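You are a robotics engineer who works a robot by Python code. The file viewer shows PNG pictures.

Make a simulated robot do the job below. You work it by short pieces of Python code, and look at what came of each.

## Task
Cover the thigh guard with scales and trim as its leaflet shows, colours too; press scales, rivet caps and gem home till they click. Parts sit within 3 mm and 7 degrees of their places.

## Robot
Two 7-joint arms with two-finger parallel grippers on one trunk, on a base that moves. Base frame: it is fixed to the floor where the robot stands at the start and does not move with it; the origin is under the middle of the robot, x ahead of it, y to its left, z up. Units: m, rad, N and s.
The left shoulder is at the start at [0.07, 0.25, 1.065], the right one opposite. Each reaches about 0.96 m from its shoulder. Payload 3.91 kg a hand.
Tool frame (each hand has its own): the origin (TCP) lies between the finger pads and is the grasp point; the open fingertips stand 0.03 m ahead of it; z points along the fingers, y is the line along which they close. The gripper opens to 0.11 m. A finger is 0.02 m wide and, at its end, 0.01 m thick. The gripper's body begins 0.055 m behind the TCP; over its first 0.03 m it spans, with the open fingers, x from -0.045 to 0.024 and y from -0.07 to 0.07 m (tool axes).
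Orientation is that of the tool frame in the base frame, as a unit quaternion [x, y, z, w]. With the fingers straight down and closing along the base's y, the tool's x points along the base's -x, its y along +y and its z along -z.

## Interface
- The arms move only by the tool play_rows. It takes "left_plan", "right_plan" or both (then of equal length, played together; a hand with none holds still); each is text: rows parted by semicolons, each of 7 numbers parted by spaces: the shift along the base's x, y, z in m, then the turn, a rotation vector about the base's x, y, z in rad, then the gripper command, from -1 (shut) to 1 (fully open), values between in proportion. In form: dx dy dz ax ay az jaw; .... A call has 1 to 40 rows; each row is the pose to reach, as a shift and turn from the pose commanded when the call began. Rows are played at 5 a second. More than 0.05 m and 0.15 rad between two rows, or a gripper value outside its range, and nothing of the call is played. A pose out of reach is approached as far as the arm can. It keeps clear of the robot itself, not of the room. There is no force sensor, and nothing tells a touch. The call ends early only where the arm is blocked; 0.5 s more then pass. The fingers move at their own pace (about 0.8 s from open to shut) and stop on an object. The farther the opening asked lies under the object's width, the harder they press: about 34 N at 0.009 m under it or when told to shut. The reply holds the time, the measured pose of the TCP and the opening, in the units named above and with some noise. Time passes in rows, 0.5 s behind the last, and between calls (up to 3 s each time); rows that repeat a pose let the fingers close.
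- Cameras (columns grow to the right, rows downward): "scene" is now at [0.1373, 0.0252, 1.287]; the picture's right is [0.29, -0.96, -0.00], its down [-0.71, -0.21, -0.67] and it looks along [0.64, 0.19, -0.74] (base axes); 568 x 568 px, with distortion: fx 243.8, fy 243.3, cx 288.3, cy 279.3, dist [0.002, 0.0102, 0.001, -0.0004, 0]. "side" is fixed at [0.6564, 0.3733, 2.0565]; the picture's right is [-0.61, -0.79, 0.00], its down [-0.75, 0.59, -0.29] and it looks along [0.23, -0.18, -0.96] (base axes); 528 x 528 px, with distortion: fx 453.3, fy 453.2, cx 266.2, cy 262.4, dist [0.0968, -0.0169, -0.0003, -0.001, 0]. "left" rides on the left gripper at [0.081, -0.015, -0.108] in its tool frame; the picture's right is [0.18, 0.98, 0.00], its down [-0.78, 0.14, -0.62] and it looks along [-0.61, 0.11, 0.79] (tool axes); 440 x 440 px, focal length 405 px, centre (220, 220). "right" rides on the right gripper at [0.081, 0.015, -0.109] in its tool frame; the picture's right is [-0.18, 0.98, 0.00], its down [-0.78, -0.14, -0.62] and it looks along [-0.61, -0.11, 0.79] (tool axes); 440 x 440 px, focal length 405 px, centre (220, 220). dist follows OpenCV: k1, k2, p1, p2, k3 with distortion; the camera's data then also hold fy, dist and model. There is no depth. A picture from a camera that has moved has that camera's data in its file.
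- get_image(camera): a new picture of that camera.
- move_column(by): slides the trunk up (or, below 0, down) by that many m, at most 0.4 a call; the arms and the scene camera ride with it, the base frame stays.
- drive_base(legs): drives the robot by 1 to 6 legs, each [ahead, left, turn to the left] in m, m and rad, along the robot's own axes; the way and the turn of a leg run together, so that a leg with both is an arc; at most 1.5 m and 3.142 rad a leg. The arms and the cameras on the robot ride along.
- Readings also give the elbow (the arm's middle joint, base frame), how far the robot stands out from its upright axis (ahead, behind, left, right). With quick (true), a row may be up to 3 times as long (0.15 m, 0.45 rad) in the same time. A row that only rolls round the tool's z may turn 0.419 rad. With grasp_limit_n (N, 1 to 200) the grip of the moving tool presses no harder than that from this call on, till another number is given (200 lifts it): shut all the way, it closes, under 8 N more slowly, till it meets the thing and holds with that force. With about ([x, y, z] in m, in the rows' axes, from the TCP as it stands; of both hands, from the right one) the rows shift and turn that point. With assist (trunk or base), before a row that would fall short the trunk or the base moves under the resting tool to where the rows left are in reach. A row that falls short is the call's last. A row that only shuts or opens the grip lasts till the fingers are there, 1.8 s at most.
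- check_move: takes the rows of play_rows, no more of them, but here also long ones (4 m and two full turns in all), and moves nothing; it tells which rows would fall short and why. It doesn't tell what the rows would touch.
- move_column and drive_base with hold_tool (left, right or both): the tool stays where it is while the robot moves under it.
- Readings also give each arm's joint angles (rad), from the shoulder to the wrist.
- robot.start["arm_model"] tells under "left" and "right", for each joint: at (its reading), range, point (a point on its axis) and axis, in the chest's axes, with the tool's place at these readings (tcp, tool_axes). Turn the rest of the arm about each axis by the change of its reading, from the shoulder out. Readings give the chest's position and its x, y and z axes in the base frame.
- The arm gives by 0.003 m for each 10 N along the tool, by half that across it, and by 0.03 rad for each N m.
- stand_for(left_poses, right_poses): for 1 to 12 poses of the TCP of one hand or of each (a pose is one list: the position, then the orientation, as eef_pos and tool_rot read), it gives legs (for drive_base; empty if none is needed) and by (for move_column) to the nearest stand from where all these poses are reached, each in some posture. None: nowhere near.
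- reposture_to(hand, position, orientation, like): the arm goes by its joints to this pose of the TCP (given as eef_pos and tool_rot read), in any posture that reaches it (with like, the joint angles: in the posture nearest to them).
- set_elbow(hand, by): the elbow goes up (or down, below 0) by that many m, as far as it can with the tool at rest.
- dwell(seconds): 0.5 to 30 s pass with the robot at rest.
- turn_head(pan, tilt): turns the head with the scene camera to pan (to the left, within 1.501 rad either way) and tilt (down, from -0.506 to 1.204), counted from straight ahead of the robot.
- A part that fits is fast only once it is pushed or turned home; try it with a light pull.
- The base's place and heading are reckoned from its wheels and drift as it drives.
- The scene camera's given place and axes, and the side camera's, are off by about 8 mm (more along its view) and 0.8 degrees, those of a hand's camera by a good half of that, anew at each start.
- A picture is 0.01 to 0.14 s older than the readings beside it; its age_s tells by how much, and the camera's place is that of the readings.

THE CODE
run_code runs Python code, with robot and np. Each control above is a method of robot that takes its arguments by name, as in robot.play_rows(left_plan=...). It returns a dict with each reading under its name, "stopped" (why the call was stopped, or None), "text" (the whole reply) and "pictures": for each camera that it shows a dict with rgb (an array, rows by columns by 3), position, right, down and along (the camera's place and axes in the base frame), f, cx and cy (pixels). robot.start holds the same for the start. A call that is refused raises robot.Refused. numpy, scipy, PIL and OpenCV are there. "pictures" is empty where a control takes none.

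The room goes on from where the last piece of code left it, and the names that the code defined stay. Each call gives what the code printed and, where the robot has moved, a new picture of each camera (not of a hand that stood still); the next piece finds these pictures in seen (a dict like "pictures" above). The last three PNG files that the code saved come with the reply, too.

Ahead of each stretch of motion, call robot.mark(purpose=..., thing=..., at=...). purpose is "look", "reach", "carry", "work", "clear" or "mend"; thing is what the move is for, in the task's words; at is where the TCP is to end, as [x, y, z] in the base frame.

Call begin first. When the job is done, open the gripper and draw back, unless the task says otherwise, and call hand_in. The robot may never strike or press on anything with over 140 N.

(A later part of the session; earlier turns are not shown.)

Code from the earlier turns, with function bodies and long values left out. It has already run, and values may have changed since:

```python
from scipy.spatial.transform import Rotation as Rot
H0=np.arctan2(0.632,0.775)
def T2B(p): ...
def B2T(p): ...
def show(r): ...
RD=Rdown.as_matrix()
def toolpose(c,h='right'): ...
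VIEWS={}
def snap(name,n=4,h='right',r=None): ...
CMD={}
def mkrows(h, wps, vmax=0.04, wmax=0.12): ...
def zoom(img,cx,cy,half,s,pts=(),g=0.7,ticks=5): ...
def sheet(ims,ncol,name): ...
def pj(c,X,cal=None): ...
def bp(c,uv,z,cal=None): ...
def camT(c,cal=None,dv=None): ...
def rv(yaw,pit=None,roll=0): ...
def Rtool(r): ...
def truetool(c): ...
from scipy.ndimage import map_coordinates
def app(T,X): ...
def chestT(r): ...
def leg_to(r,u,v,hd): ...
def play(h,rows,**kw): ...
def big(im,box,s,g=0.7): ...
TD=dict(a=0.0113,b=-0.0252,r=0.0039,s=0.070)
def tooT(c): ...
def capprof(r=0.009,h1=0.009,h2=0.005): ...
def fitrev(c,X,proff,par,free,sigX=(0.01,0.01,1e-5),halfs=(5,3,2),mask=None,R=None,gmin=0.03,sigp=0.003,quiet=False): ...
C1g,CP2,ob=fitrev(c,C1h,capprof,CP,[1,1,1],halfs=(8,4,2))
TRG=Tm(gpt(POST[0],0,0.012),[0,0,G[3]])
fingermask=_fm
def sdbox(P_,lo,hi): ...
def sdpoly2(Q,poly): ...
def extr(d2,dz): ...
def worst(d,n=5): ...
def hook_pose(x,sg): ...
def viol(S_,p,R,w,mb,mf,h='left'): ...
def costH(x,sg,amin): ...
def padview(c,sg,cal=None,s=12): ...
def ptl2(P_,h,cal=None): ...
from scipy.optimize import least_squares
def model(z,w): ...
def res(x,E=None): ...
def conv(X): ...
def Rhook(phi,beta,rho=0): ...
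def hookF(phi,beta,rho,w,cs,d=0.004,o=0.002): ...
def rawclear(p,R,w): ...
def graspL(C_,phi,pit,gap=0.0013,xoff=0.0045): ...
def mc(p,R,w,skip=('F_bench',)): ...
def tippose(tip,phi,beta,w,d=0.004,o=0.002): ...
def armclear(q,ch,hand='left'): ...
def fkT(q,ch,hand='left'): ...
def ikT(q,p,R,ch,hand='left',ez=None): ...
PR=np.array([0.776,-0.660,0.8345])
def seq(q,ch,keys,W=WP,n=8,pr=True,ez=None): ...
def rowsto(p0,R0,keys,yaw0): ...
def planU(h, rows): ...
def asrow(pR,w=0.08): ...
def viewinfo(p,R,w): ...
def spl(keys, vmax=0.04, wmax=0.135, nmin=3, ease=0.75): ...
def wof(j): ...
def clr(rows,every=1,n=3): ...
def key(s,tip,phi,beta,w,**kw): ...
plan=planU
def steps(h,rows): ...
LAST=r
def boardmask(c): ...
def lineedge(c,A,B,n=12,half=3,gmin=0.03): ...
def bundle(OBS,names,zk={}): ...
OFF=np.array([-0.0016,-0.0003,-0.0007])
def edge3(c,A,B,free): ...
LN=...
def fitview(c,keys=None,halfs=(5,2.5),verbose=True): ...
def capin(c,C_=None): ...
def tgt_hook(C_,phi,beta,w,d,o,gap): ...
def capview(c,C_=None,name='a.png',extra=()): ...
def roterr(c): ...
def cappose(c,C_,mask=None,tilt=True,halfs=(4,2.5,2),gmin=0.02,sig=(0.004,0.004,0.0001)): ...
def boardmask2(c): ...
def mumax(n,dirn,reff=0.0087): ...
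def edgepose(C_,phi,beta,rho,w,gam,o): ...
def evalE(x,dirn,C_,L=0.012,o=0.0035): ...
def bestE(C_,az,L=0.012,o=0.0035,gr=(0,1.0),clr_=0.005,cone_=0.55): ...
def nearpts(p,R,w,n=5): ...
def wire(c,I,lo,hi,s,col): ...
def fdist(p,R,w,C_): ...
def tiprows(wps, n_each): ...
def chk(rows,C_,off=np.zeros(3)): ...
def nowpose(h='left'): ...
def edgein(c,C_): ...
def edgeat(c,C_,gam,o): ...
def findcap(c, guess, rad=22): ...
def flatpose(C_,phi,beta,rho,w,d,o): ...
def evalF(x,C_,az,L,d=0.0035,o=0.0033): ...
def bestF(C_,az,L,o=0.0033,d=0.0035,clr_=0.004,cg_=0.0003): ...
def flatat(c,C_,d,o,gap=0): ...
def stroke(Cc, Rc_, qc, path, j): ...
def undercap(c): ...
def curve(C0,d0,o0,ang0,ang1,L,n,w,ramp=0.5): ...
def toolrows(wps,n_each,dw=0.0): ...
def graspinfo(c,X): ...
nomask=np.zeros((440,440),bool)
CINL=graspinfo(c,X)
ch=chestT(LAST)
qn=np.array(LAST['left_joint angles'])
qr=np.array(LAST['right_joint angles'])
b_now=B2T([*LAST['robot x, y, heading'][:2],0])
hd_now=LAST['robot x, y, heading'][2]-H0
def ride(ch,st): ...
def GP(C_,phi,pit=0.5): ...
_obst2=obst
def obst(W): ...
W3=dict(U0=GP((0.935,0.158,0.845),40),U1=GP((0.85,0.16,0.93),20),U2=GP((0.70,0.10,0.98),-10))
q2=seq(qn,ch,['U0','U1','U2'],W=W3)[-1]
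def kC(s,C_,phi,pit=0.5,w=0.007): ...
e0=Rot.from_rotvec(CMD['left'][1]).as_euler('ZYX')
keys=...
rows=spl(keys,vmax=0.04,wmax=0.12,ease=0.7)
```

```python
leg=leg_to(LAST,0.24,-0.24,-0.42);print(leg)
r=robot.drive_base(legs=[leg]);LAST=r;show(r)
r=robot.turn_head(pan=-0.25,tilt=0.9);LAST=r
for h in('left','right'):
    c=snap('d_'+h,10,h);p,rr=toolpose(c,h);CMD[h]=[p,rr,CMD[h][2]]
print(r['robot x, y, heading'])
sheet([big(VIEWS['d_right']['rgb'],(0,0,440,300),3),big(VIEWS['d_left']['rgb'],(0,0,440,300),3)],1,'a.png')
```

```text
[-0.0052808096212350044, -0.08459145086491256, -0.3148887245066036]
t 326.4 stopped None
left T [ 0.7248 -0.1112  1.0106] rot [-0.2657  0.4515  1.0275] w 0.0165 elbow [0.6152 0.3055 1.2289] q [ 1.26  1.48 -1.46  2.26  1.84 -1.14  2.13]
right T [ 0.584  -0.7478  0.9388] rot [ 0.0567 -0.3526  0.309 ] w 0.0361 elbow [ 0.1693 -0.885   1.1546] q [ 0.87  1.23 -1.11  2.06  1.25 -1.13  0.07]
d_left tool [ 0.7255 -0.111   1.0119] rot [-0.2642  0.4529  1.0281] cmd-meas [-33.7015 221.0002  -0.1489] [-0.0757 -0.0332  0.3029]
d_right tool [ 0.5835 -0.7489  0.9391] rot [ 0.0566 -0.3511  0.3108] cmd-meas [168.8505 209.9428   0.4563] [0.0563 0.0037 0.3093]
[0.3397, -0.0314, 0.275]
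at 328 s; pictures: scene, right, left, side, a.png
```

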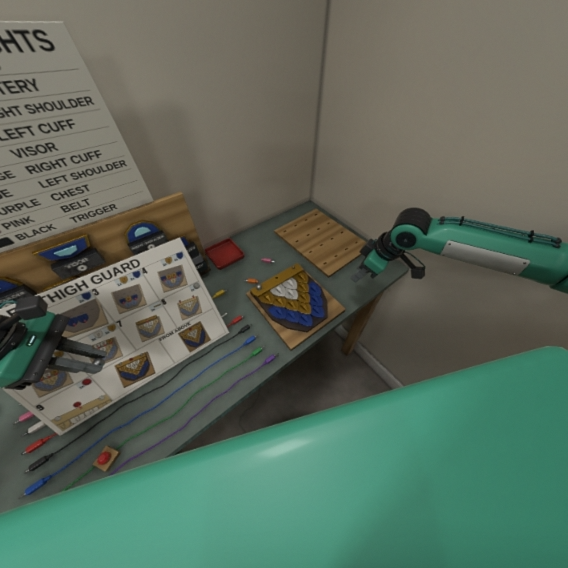

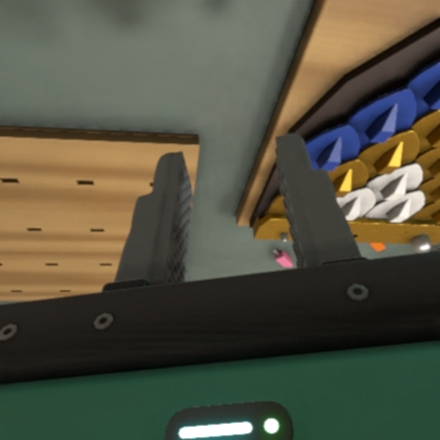

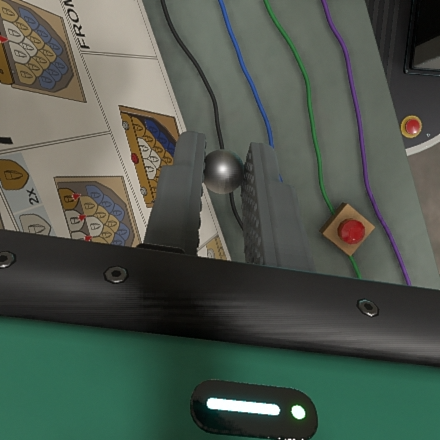

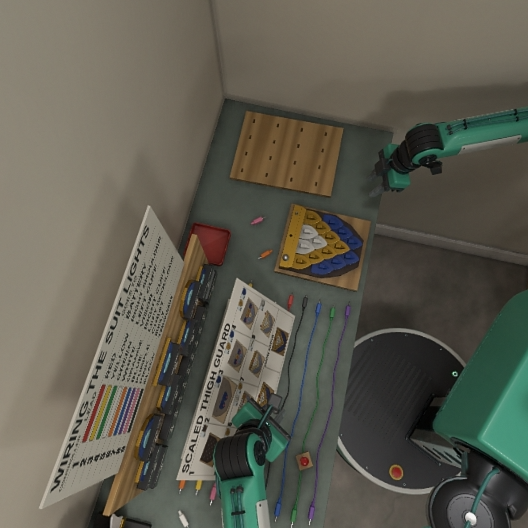

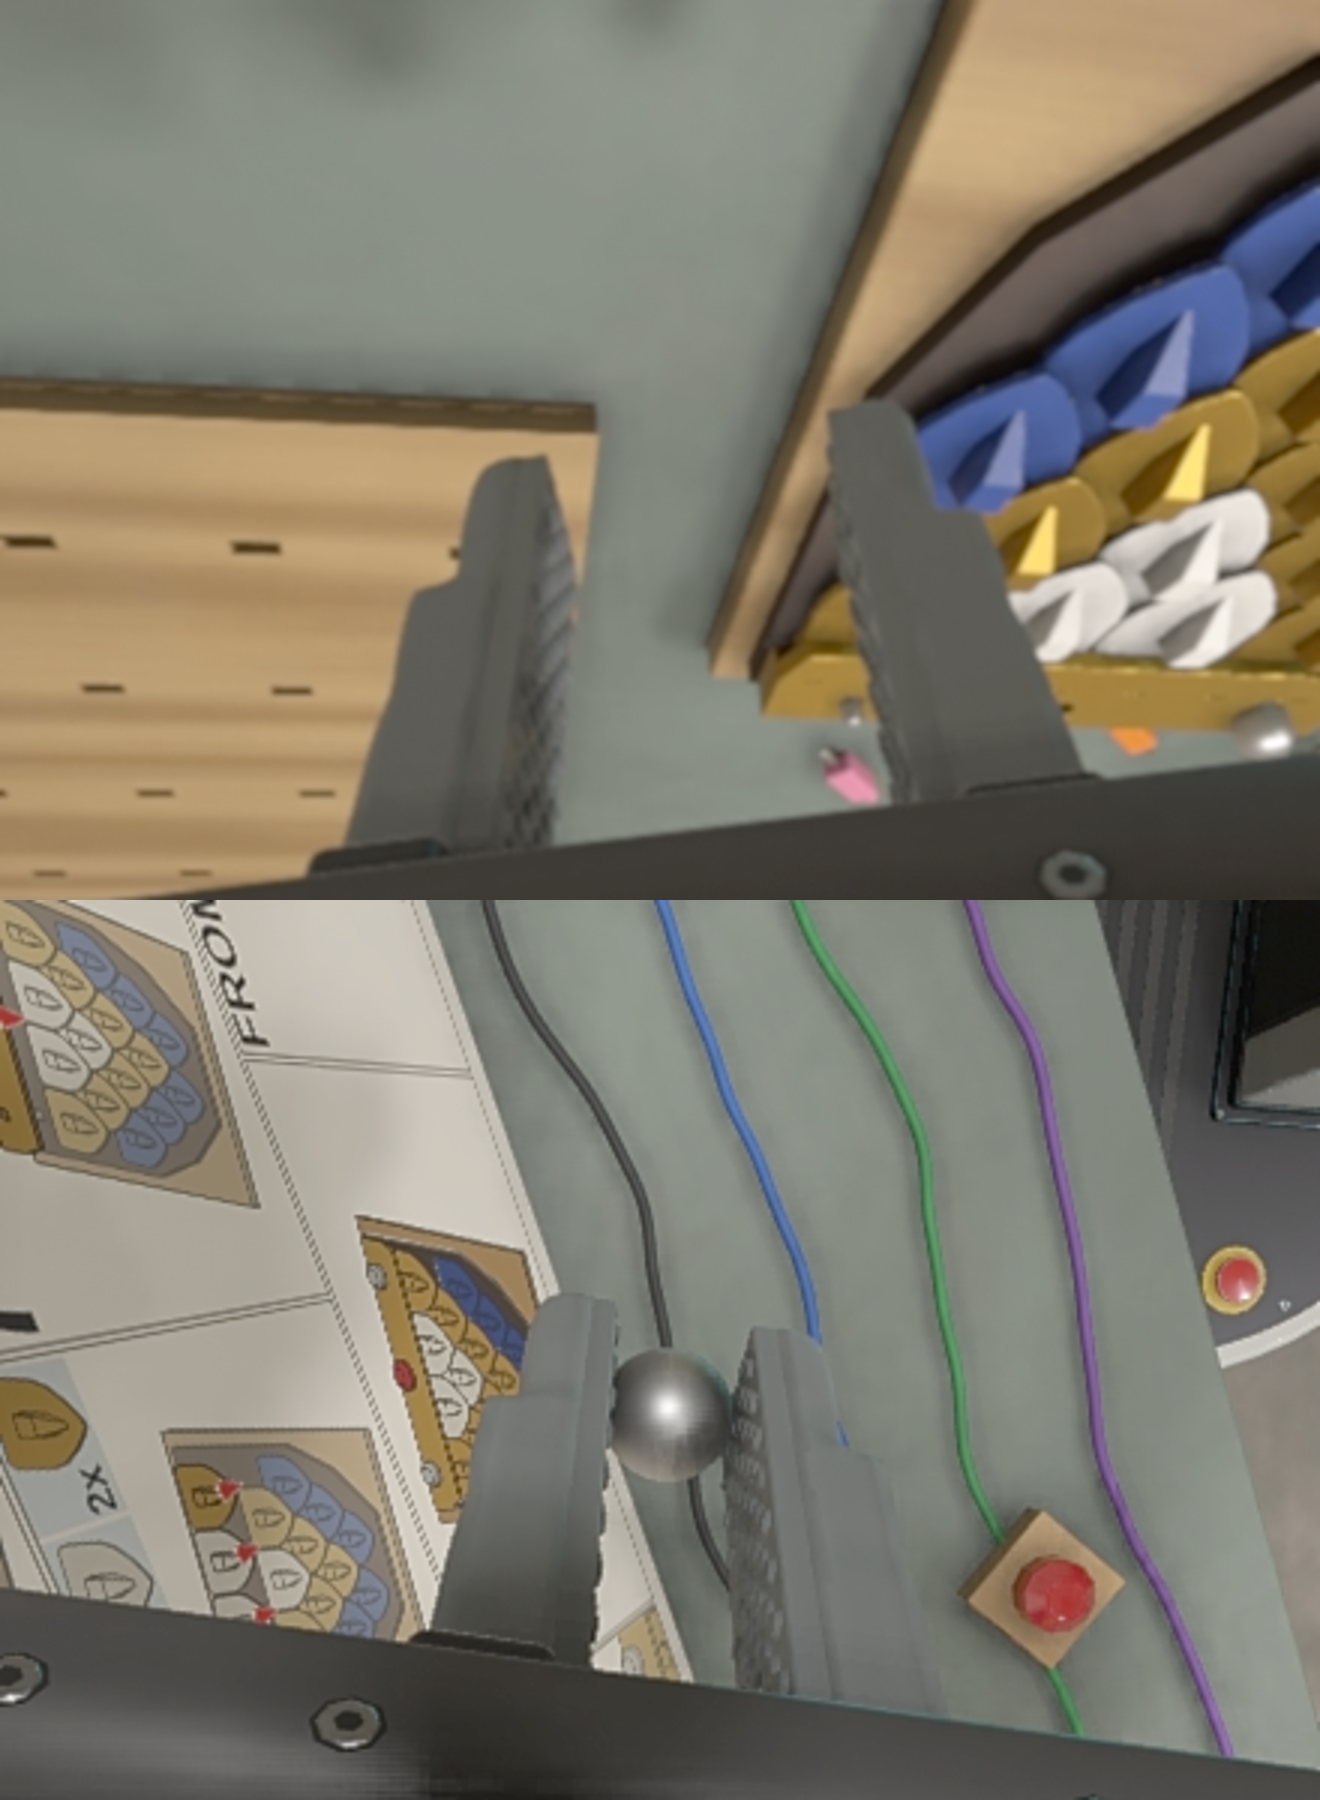

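```python
e0=Rot.from_rotvec(CMD['left'][1]).as_euler('ZYX');print(e0,np.degrees(e0[0])-90)
PHP=-25
keys=[(0,CMD['left'][0],e0[0],e0[1],0.007),kC(0.45,(0.715,-0.38,0.955),-30),kC(0.8,(0.765,-0.575,0.895),-26),kC(1,PR+[0.008,0.022,0.024],PHP)]
rows=spl(keys,vmax=0.045,wmax=0.12,ease=0.7);print(steps('left',rows));clr(rows,3)
ch=chestT(LAST);q=np.array(LAST['left_joint angles']);ms=[]
for p,R,j in rows:q,e=ikT(q,p,R.as_matrix()@RD,ch);ms.append(armclear(q,ch)[0])
print(np.round(q,2),np.round(ms,3));t=robot.check_move(left_plan=plan('left',rows))['text'];print(t)
if 'every row' in t and min(ms)>0.03:
    r=play('left',rows);c=snap('p1',12,'left');cr=snap('p1r',12,'right')
    sheet([big(c['rgb'],(110,20,350,260),4),zoom(cr['rgbf'],280,240,40,12)],2,'a.png')
```

```text
[ 1.0507  0.5009 -0.0014] -29.80127162697582
(24, np.float64(0.04494362821838907), 0.01765410965098898)
1 [ 0.725 -0.119  1.012] B_leaf 63.4, F_leaf 86.2, B_boxes 150.9
4 [ 0.723 -0.152  1.011] B_leaf 64.5, F_leaf 87.4, B_boxes 152.6
7 [ 0.721 -0.219  1.007] B_leaf 64.3, F_leaf 87.2, B_boxes 154.6
10 [ 0.72  -0.32   0.994] B_leaf 59.3, F_leaf 82.2, B_boxes 155.7
13 [ 0.73  -0.443  0.971] B_leaf 59.7, F_leaf 85.8, F_guard 116.2
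16 [ 0.764 -0.55   0.934] F_guard 72.7, B_leaf 79.3, F_bench 103.4
19 [ 0.779 -0.601  0.909] F_guard 48.0, F_bench 78.7, B_guard 105.6
22 [ 0.786 -0.622  0.895] F_guard 34.6, F_bench 65.3, B_guard 92.1
24 [ 0.788 -0.629  0.89 ] F_guard 29.4, F_bench 60.1, B_guard 87.0
[ 1.23  0.06 -1.52  1.06  1.57 -1.03  2.45] [0.109 0.109 0.109 0.109 0.109 0.109 0.108 0.106 0.104 0.101 0.096 0.083 0.074 0.064 0.051 0.042 0.038 0.036 0.035 0.034 0.035 0.035 0.035 0.035]
every row is in reach
t 333.3 stopped None T [ 0.7871 -0.6296  0.8903] w 0.0165 elbow [ 0.756 -0.183  1.112] q [ 1.22  0.07 -1.5   1.09  1.54 -1.03  2.47] chest z 1.2474
p1 tool [ 0.7872 -0.6282  0.8903] rot [-0.281   0.4422  1.1093] cmd-meas [ 0.7433 -0.4273 -0.0577] [-0.0024  0.0025  0.0004]
p1r tool [ 0.5828 -0.7483  0.9389] rot [ 0.0552 -0.3522  0.3101] cmd-meas [ 0.6777 -0.584   0.1911] [0.0014 0.0011 0.0007]
at 333 s; pictures: scene, left, side, a.png
```

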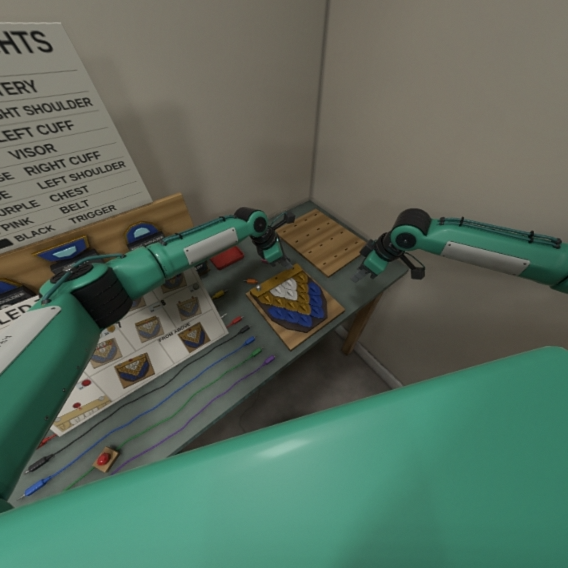

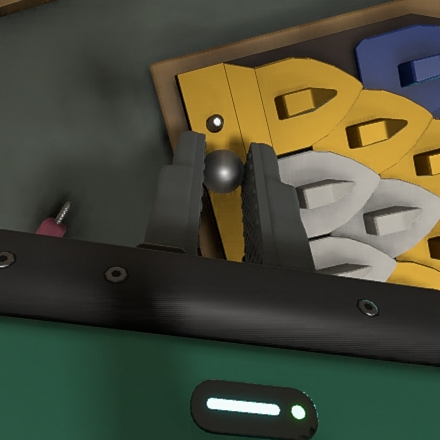

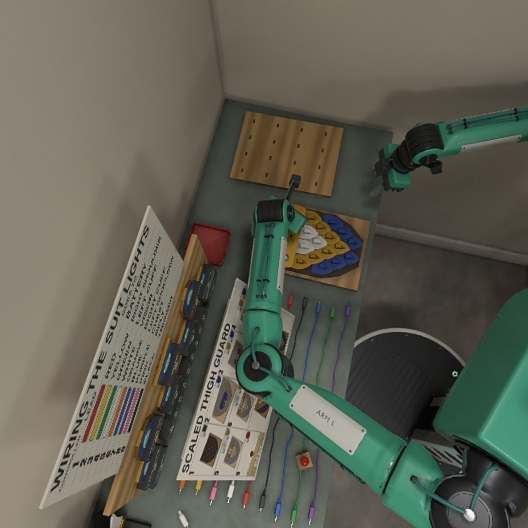

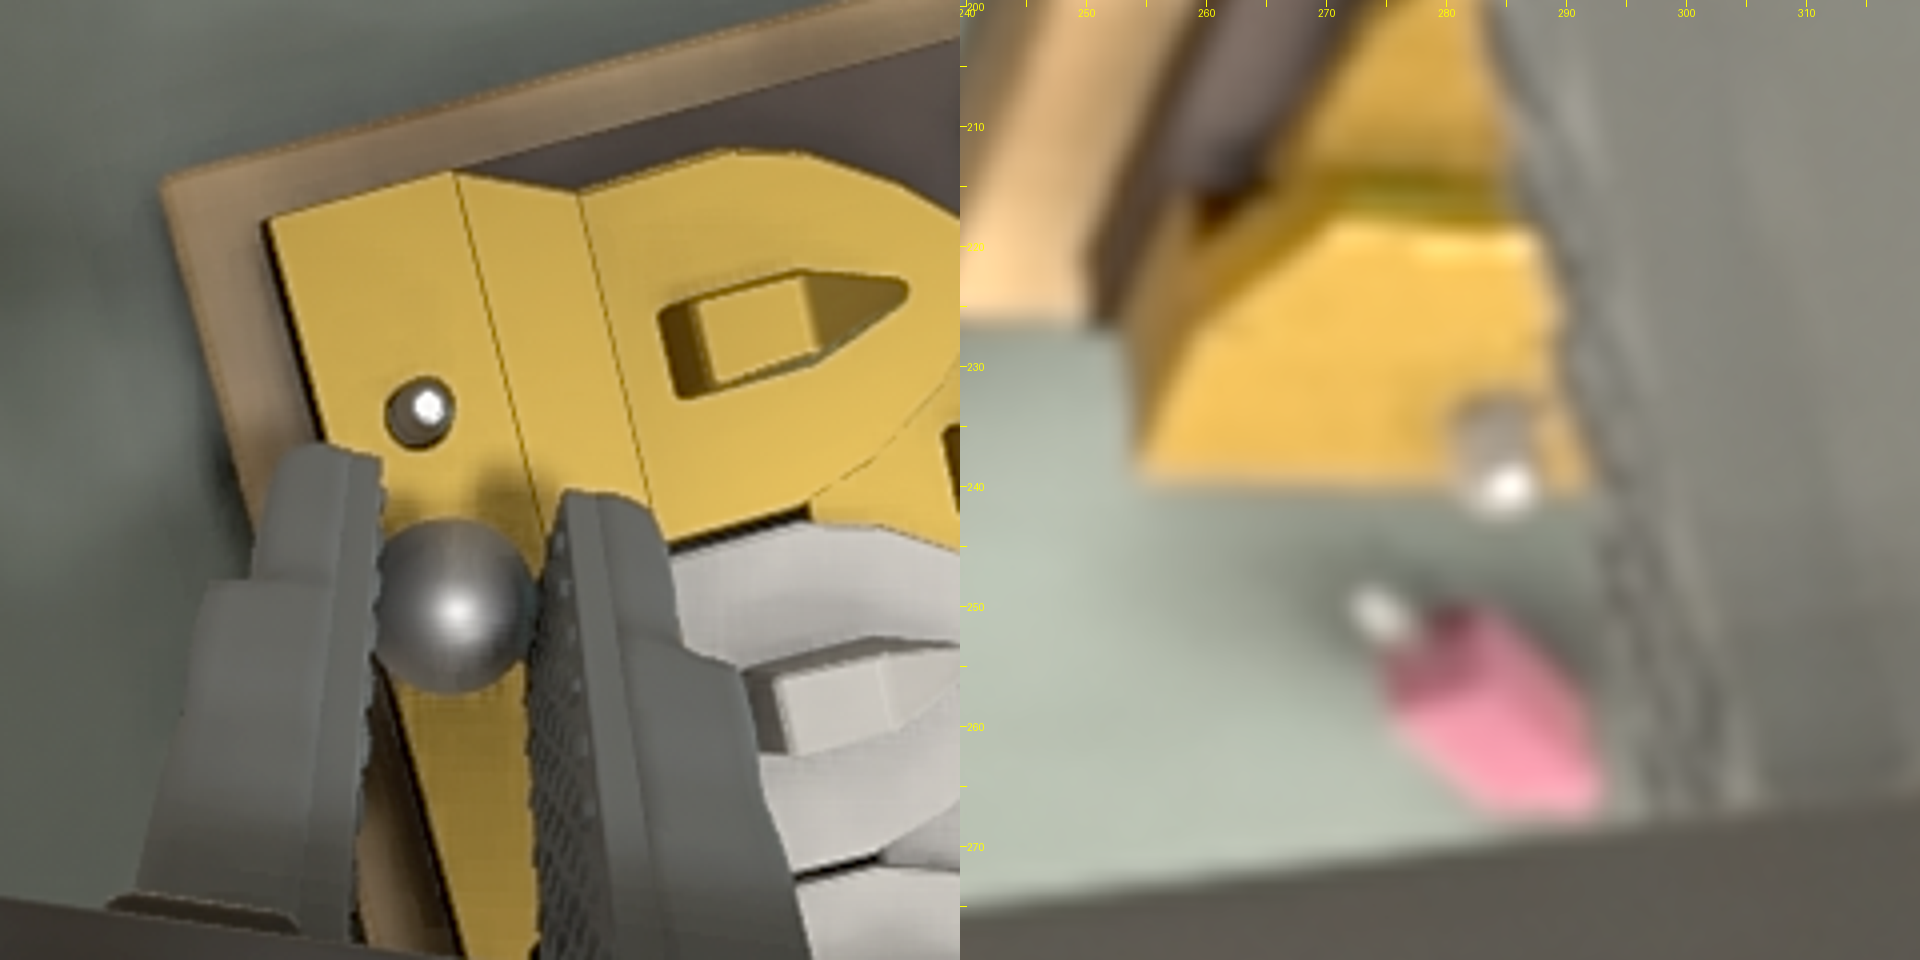

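```python
c=VIEWS['p1'];ZT=0.8345
def postprof(r=0.003,h1=0.0075,h2=0.0015):return capprof(r,h1,h2)
X0=bp(c,(215.5,122.5),ZT+0.004);X0[2]=ZT;print(X0)
th=np.linspace(0,2*np.pi,40,endpoint=False)
def circ(C_,r):return np.array(C_)+r*np.c_[np.cos(th),np.sin(th),0*th]
Hh,par,ob=fitrev(c,X0,lambda r:[(r,0),(r,1e-5)],[0.004],[1],halfs=(3,2),gmin=0.05,mask=nomask)
print('camera',camT(c)[0])
sheet([zoom(c['rgbf'],215,123,14,30,pts=pj(c,circ(Hh,par[0]))[::2],g=0.6),zoom(c['rgbf'],215,123,14,30,g=0.45)],2,'a.png')
print('corners',np.round(bp(c,[(177.5,74.3),(223.0,62.6),(254.5,67.0)],ZT),4))
Xc_,_,ob=fitrev(c,app(tooT(c),CINL)[0],capprof,CP2,[0,0,0],halfs=(3,2),gmin=0.03,mask=nomask);print('cap in hand',np.round(app(np.linalg.inv(tooT(c)),Xc_)[0]*1000,2),np.round(CINL*1000,2))
```

```text
[ 0.7784 -0.6583  0.8345]
rev [ 0.7787 -0.6582  0.8345] par [3.66] n 25 mad 0.26
camera [ 0.7951 -0.6489  1.0317]
corners [[ 0.7891 -0.6841  0.8345]
 [ 0.7673 -0.6837  0.8345]
 [ 0.7535 -0.678   0.8345]]
rev [ 0.7835 -0.6374  0.8585] par [9.19 6.04 8.54] n 65 mad 0.69
cap in hand [-6.45 -0.52 32.68] [-6.32 -0.36 32.75]
at 333 s; pictures: a.png
```

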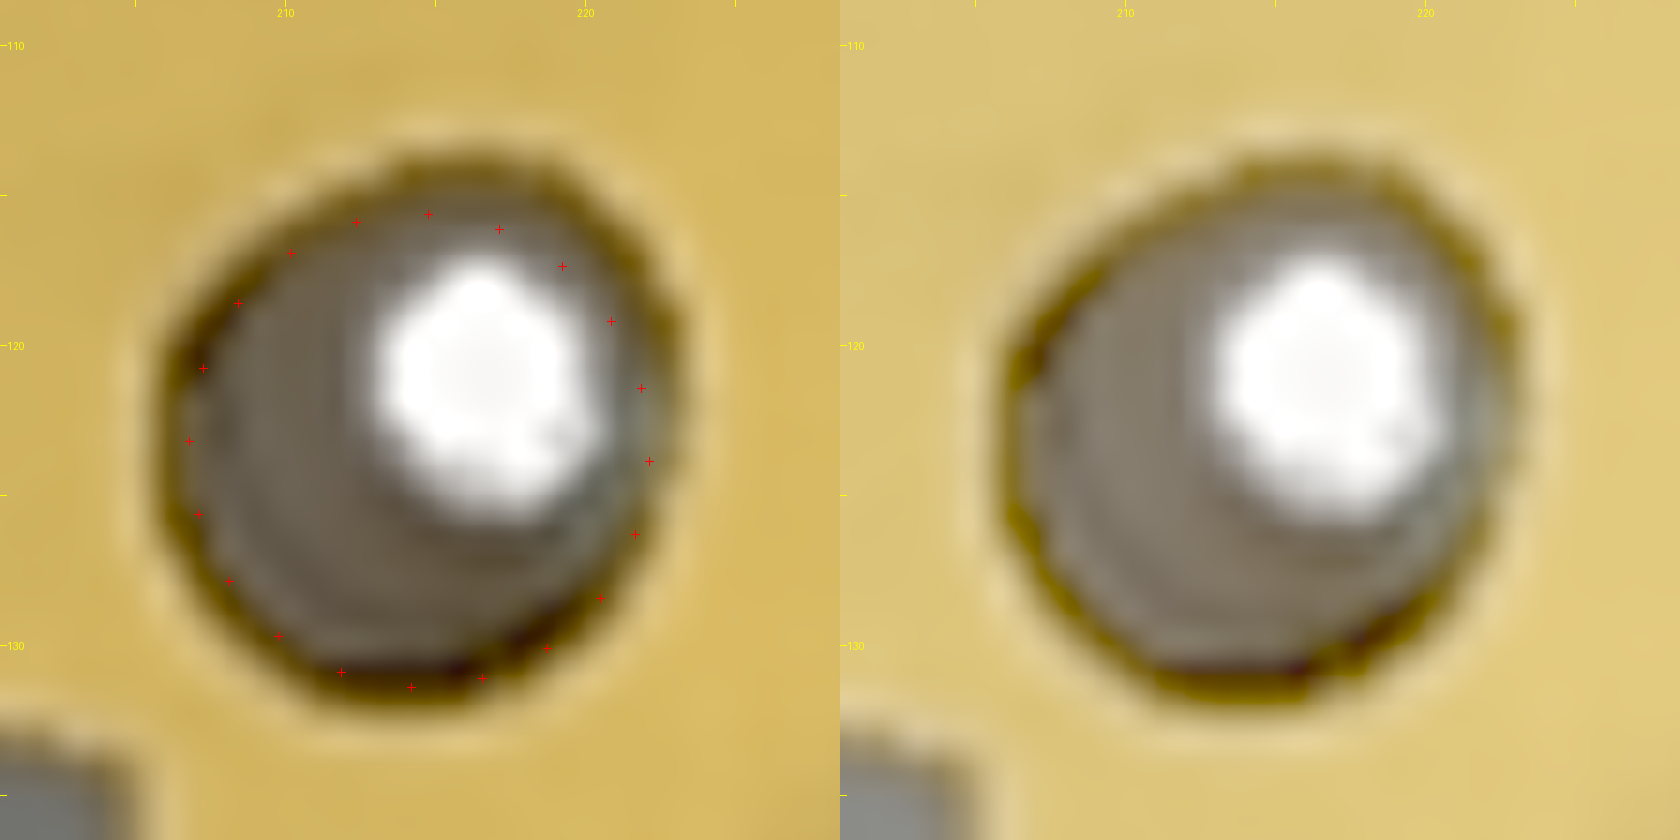

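```python
POST=bp(c,(216.6,121.2),ZT+0.0088);print('post',POST,'hole',bp(c,(214.2,123.8),ZT),bp(c,(216.6,120.7),ZT+0.006))
LN_nook=dict(LN)
def darkline(c,A,B,n=14,half=3):
    a,b=pj(c,np.array([A,B]));nn=np.array([-(b-a)[1],(b-a)[0]]);nn/=np.linalg.norm(nn);tt=np.array([nn[1],-nn[0]]);out=[];g=c['rgbf'][...,:2].mean(2)
    for t in np.linspace(0,1,n):
        p=a+t*(b-a);s_=np.arange(-half,half+.01,0.2);Q=p+s_[:,None,None]*nn+np.arange(-1.5,1.6,1)[None,:,None]*tt
        if Q.min()<1 or Q.max()>438:continue
        pr=map_coordinates(g,[Q[...,1],Q[...,0]],order=3).mean(1);d=np.clip(np.median(pr)-pr,0,None);i=d.argmax()
        if d[i]<8 or i<4 or i>len(s_)-5:continue
        w_=d[i-4:i+5];out.append(p+nn*(s_[i-4:i+5]*w_).sum()/w_.sum())
    return np.array(out)
def refline(c,pa,pb,z,kind):
    A,B=bp(c,pa,z),bp(c,pb,z);g=(darkline if kind=='d' else lambda *a:lineedge(*a,14,2.5,0.04))(c,A,B);W=bp(c,g,z);m=W.mean(0);d=np.linalg.svd(W-m)[2][0];t=(W-m)@d
    print(kind,len(g),np.round(m,4),np.round(d,3),'rms %.2f mm'%(np.linalg.norm(W-m-t[:,None]*d,axis=1).std()*1000));return m+t.min()*d,m+t.max()*d,kind
RL=dict(end=refline(c,(182,73),(219,63.6),ZT,'e'),back=refline(c,(178.5,79),(189.5,124),ZT,'e'),groove=refline(c,(224.5,68),(241,137),ZT,'d'),front=refline(c,(255.5,71),(270,137),ZT,'d'),
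   bend=refline(c,(160,61.7),(300,24.5),0.807,'e'),bback=refline(c,(152,72),(168,135),0.807,'e'),plate=refline(c,(240,58.5),(340,32),0.811,'e'),sc=refline(c,(282,154.5),(308,147),0.832,'e'))
def fitref(c,RL,halfs=(6,2.5),keys=None,dv0=None):
    m=fingermask(c);uv=pj(c,app(tooT(c),CINL+[0,0,-0.005]))[0];yy,xx=np.mgrid[:440,:440];m=m|(np.hypot(xx-uv[0],yy-uv[1])<26);c['dv']=np.zeros(6) if dv0 is None else np.array(dv0,float)
    for half in halfs:
        E=[]
        for k,(A,B,kind) in RL.items():
            if keys and k not in keys:continue
            g=darkline(c,A,B,14,half) if kind=='d' else lineedge(c,A,B,14,half,0.04)
            if len(g):g=g[[not m[int(round(y)),int(round(x))] for x,y in g]]
            if len(g)>3:E.append((k,A,B,g))
        def f(x,per=False):
            c['dv']=x;r=[]
            for k,A,B,g in E:
                a,b=pj(c,np.array([A,B]));n=np.array([-(b-a)[1],(b-a)[0]]);r.append((g-a)@n/np.linalg.norm(n)*(1 if A[2]>0.83 or per else 0.4))
            if per:return {e[0]:(len(q),round(float(np.median(q)),2)) for e,q in zip(E,r)}
            return np.r_[np.concatenate(r)/0.8,x/[2e-3,2e-3,0.6e-3,1.5e-3,1.5e-3,3e-3]]
        s=least_squares(f,c['dv'],x_scale=1e-3,loss='soft_l1');per=f(s.x,True);c['dv']=s.x
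    print('dv',np.round(s.x*1000,2),per);return E
PB=np.r_[POST[:2],ZT]
def capoff(c,tgt=None):
    X=app(tooT(c),CINL)[0]-(PB if tgt is None else tgt);print('cap base minus seat',np.round(X*1000,2));return X
d=capoff(c);p0,r0,j=CMD['left'];print(np.round(Rot.from_matrix(truetool(c)[1]@RD.T).as_euler('ZYX'),4),np.round(Rot.from_matrix(truetool(VIEWS['n19'])[1]@RD.T).as_euler('ZYX'),4))
p1=p0-d+[0,0,0.0135]
r=play('left',mkrows('left',[(p1+[0.001,0.002,0.004],r0,j,2),(p1,r0,j,2)]));c=snap('p2',12,'left');E=fitref(c,RL);capoff(c);cr=snap('p2r',12,'right')
sheet([zoom(c['rgbf'],225,150,80,6,pts=np.concatenate([e[3] for e in E]+[pj(c,POST)]),ticks=10),zoom(cr['rgbf'],280,245,30,16)],2,'a.png')
```

```text
post [ 0.7782 -0.6585  0.8433] hole [ 0.7788 -0.6581  0.8345] [ 0.7779 -0.6588  0.8405]
e 14 [ 0.7781 -0.6845  0.8345] [-1.     0.012  0.   ] rms 0.01 mm
e 14 [ 0.79   -0.6716  0.8345] [-0.017 -1.     0.   ] rms 0.03 mm
d 14 [ 0.7676 -0.6651  0.8345] [-0.019 -1.     0.   ] rms 0.02 mm
d 14 [ 0.7541 -0.6607  0.8345] [ 0.018  1.    -0.   ] rms 0.01 mm
e 14 [ 0.7571 -0.6974  0.807 ] [-1.     0.016  0.   ] rms 0.03 mm
e 14 [ 0.8021 -0.6771  0.807 ] [-0.019 -1.     0.   ] rms 0.02 mm
e 14 [ 0.7275 -0.6875  0.811 ] [-1.     0.018 -0.   ] rms 0.01 mm
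e 11 [ 0.7451 -0.6347  0.832 ] [-0.997  0.075  0.   ] rms 0.15 mm
cap base minus seat [ 5.1  21.02 24.03]
[1.1339 0.4968 0.0005] [2.326  0.5017 0.0056]
t 335.1 stopped None T [ 0.7822 -0.6509  0.8787] w 0.0165 elbow [ 0.741 -0.205  1.106] q [ 1.2   0.   -1.5   1.    1.54 -1.03  2.44] chest z 1.2474
p2 tool [ 0.783  -0.65    0.8787] rot [-0.282   0.4419  1.1091] cmd-meas [-0.0937  0.2881  1.0365] [-0.0014  0.0029  0.0006]
dv [ 0.42  0.43  1.88 -0.47  0.39  1.  ] {'end': (14, -0.04), 'groove': (8, -0.02), 'front': (6, -0.17), 'bend': (14, 0.32), 'bback': (8, -0.73), 'plate': (14, 1.53), 'sc': (4, -1.18)}
cap base minus seat [ 1.21 -0.4  14.29]
p2r tool [ 0.5828 -0.7484  0.9388] rot [ 0.0553 -0.3522  0.3101] cmd-meas [ 0.6607 -0.4406  0.2944] [0.0013 0.0011 0.0008]
at 335 s; pictures: scene, left, side, a.png
```

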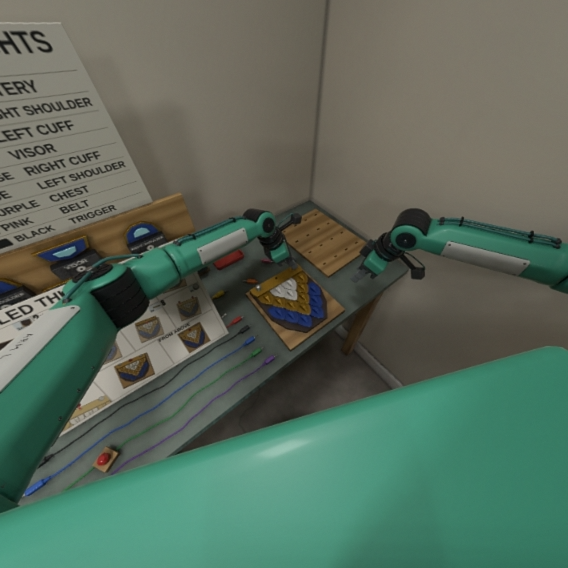

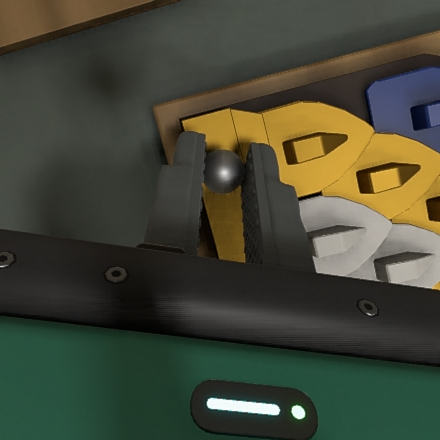

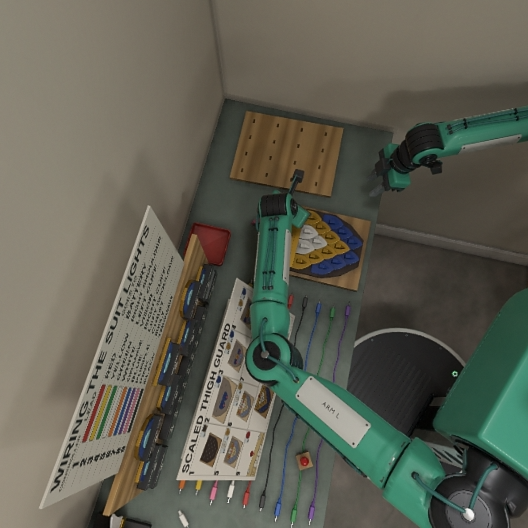

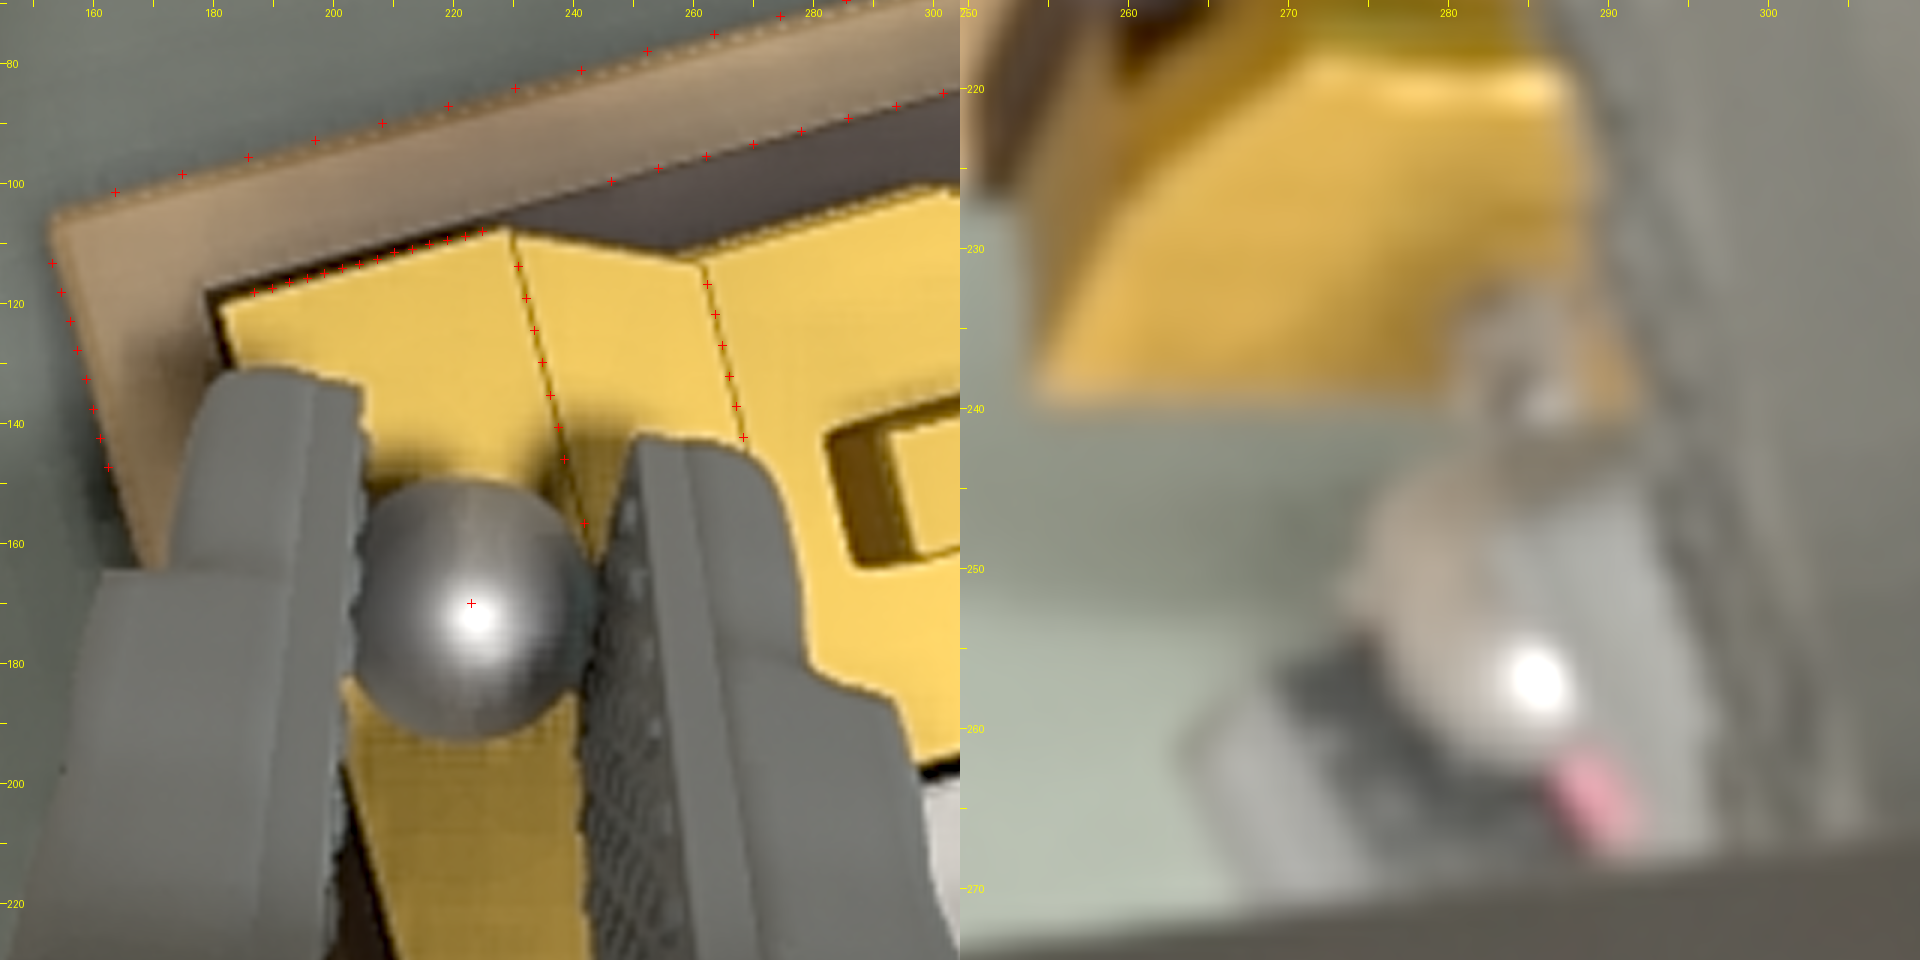

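```python
c=VIEWS['p2'];TK=('end','back','groove','front');E=fitref(c,RL,keys=TK);d=capoff(c)
# heights of the other edges from the two views
for k in('bend','bback','plate'):
    A,B,kind=RL[k];c1_=VIEWS['p1'];ua,ub=pj(c1_,np.array([A,B]));g=lineedge(c,A,B,14,3,0.04);g=g[[not fingermask(c)[int(y),int(x)] for x,y in g]]
    def f(z):
        a,b=pj(c,np.array([bp(c1_,ua,z[0]),bp(c1_,ub,z[0])]));n=np.array([-(b-a)[1],(b-a)[0]]);return (g-a)@n/np.linalg.norm(n)
    print(k,least_squares(f,[A[2]],x_scale=1e-3).x)
p0,r0,j=CMD['left'];p1=p0-d+[0,0,0.0112];print(np.round((p1-p0)*1000,2))
r=play('left',mkrows('left',[(p1,r0,j,2)]));c=snap('p3',12,'left');E=fitref(c,RL,keys=TK);capoff(c);cr=snap('p3r',12,'right')
def two(c,cr,E,name='a.png'):sheet([zoom(c['rgbf'],225,155,60,7,pts=np.concatenate([e[3] for e in E]+[pj(c,POST)]),ticks=10),zoom(cr['rgbf'],282,243,28,15)],2,name)
two(c,cr,E)
```

```text
dv [0.07 0.22 0.02 0.02 0.   0.08] {'end': (14, 0.0), 'groove': (8, 0.05), 'front': (6, 0.03)}
cap base minus seat [ 0.93 -0.52 12.43]
bend [0.8108]
bback [0.8076]
plate [0.8199]
[-0.93  0.52 -1.23]
t 336.0 stopped None T [ 0.7815 -0.6502  0.8772] w 0.0165 elbow [ 0.745 -0.204  1.109] q [ 1.22  0.   -1.52  1.    1.56 -1.01  2.44] chest z 1.2468
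p3 tool [ 0.7813 -0.6498  0.8776] rot [-0.2821  0.4436  1.1081] cmd-meas [0.617  0.6236 0.945 ] [-0.0013  0.0012  0.0016]
dv [ 0.53  0.27  0.02  0.03 -0.05 -0.17] {'end': (14, 0.05), 'groove': (9, 0.06), 'front': (5, 0.09)}
cap base minus seat [-0.29 -0.31 11.31]
p3r tool [ 0.5828 -0.7484  0.9389] rot [ 0.0552 -0.3522  0.3102] cmd-meas [ 0.6584 -0.4353  0.1989] [0.0015 0.0011 0.0007]
at 336 s; pictures: scene, side, a.png
```

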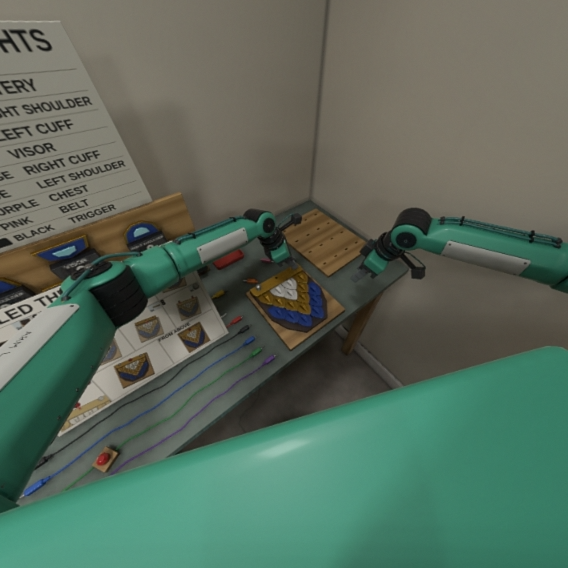

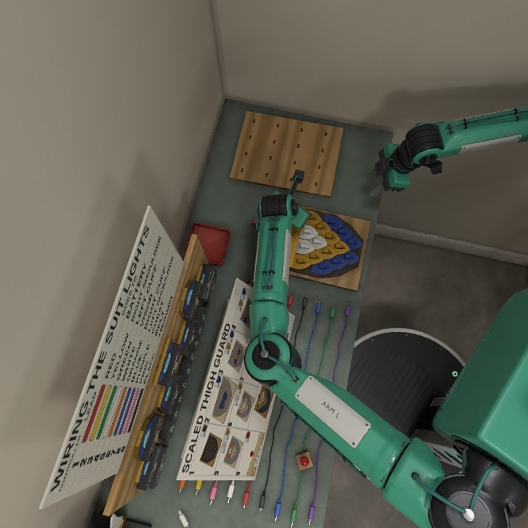

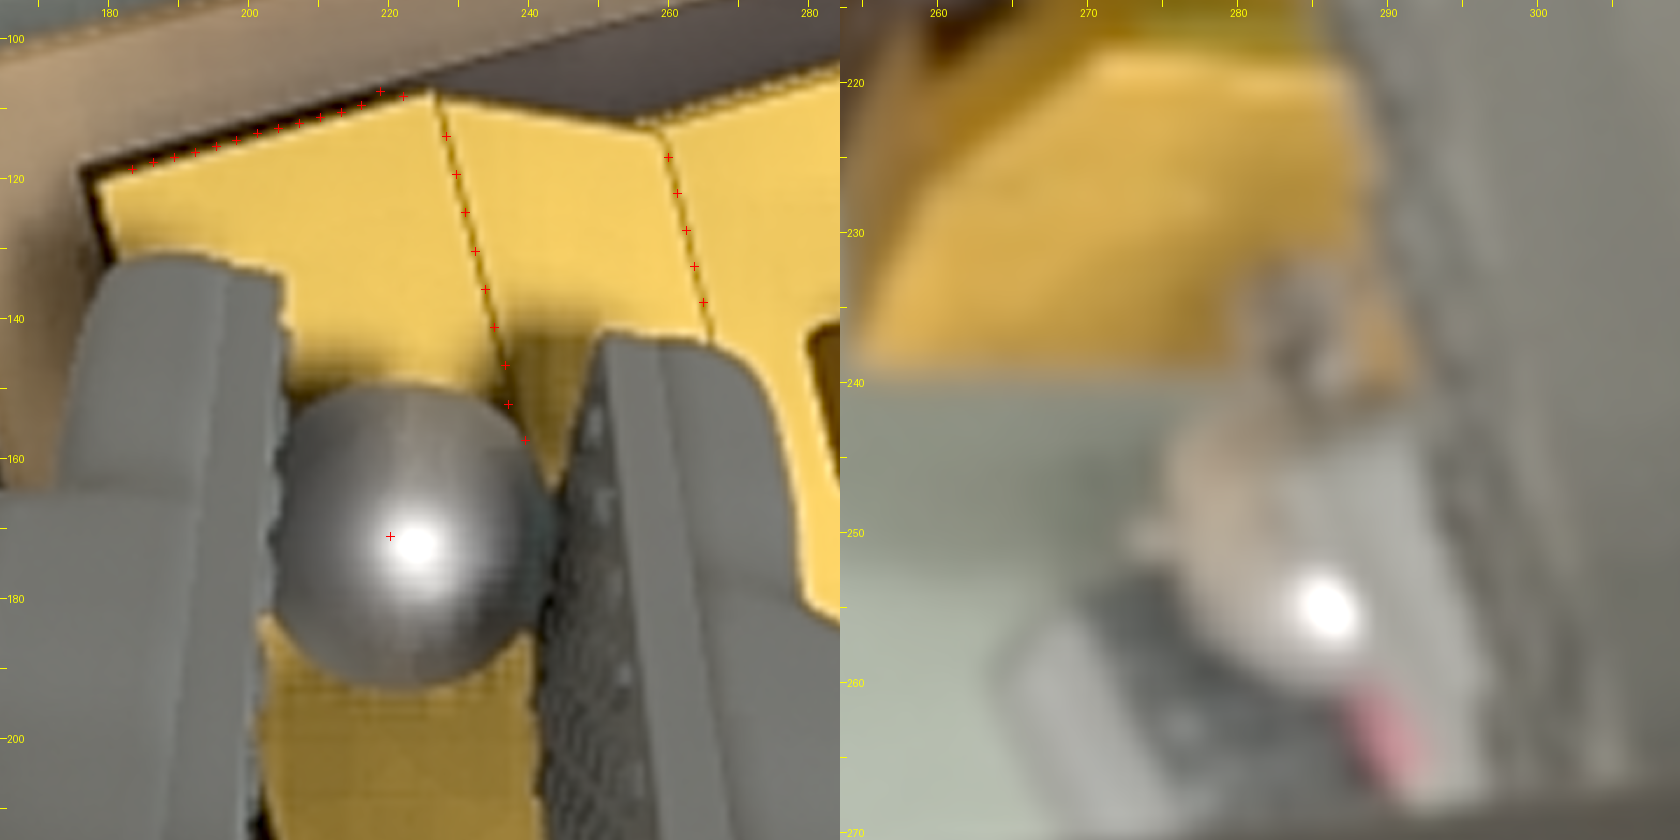

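```python
p0,r0,j=CMD['left'];p1=p0+[0.0002,0.0003,-0.007]
r=play('left',mkrows('left',[(p1,r0,j,3)]));c=snap('p4',12,'left');E=fitref(c,RL,keys=TK);capoff(c);print(roterr(c));cr=snap('p4r',12,'right');two(c,cr,E)
```

```text
t 336.9 stopped None T [ 0.7815 -0.6497  0.8692] w 0.0165 elbow [ 0.742 -0.205  1.104] q [ 1.21 -0.   -1.52  0.99  1.56 -1.01  2.44] chest z 1.2468
p4 tool [ 0.7817 -0.6488  0.8703] rot [-0.2814  0.4422  1.1106] cmd-meas [ 0.4294 -0.066   1.2436] [-0.0019  0.0025 -0.0009]
dv [ 0.11 -1.17  0.02 -0.1  -0.01 -0.04] {'end': (14, 0.01), 'groove': (7, -0.03), 'front': (5, 0.02)}
cap base minus seat [-0.3  -0.75  3.99]
[ 2.9 -0.9  0.5]
p4r tool [ 0.5829 -0.7485  0.9386] rot [ 0.0554 -0.3521  0.3101] cmd-meas [ 0.593  -0.3813  0.4213] [0.0013 0.001  0.0007]
at 337 s; pictures: scene, left, side, a.png
```

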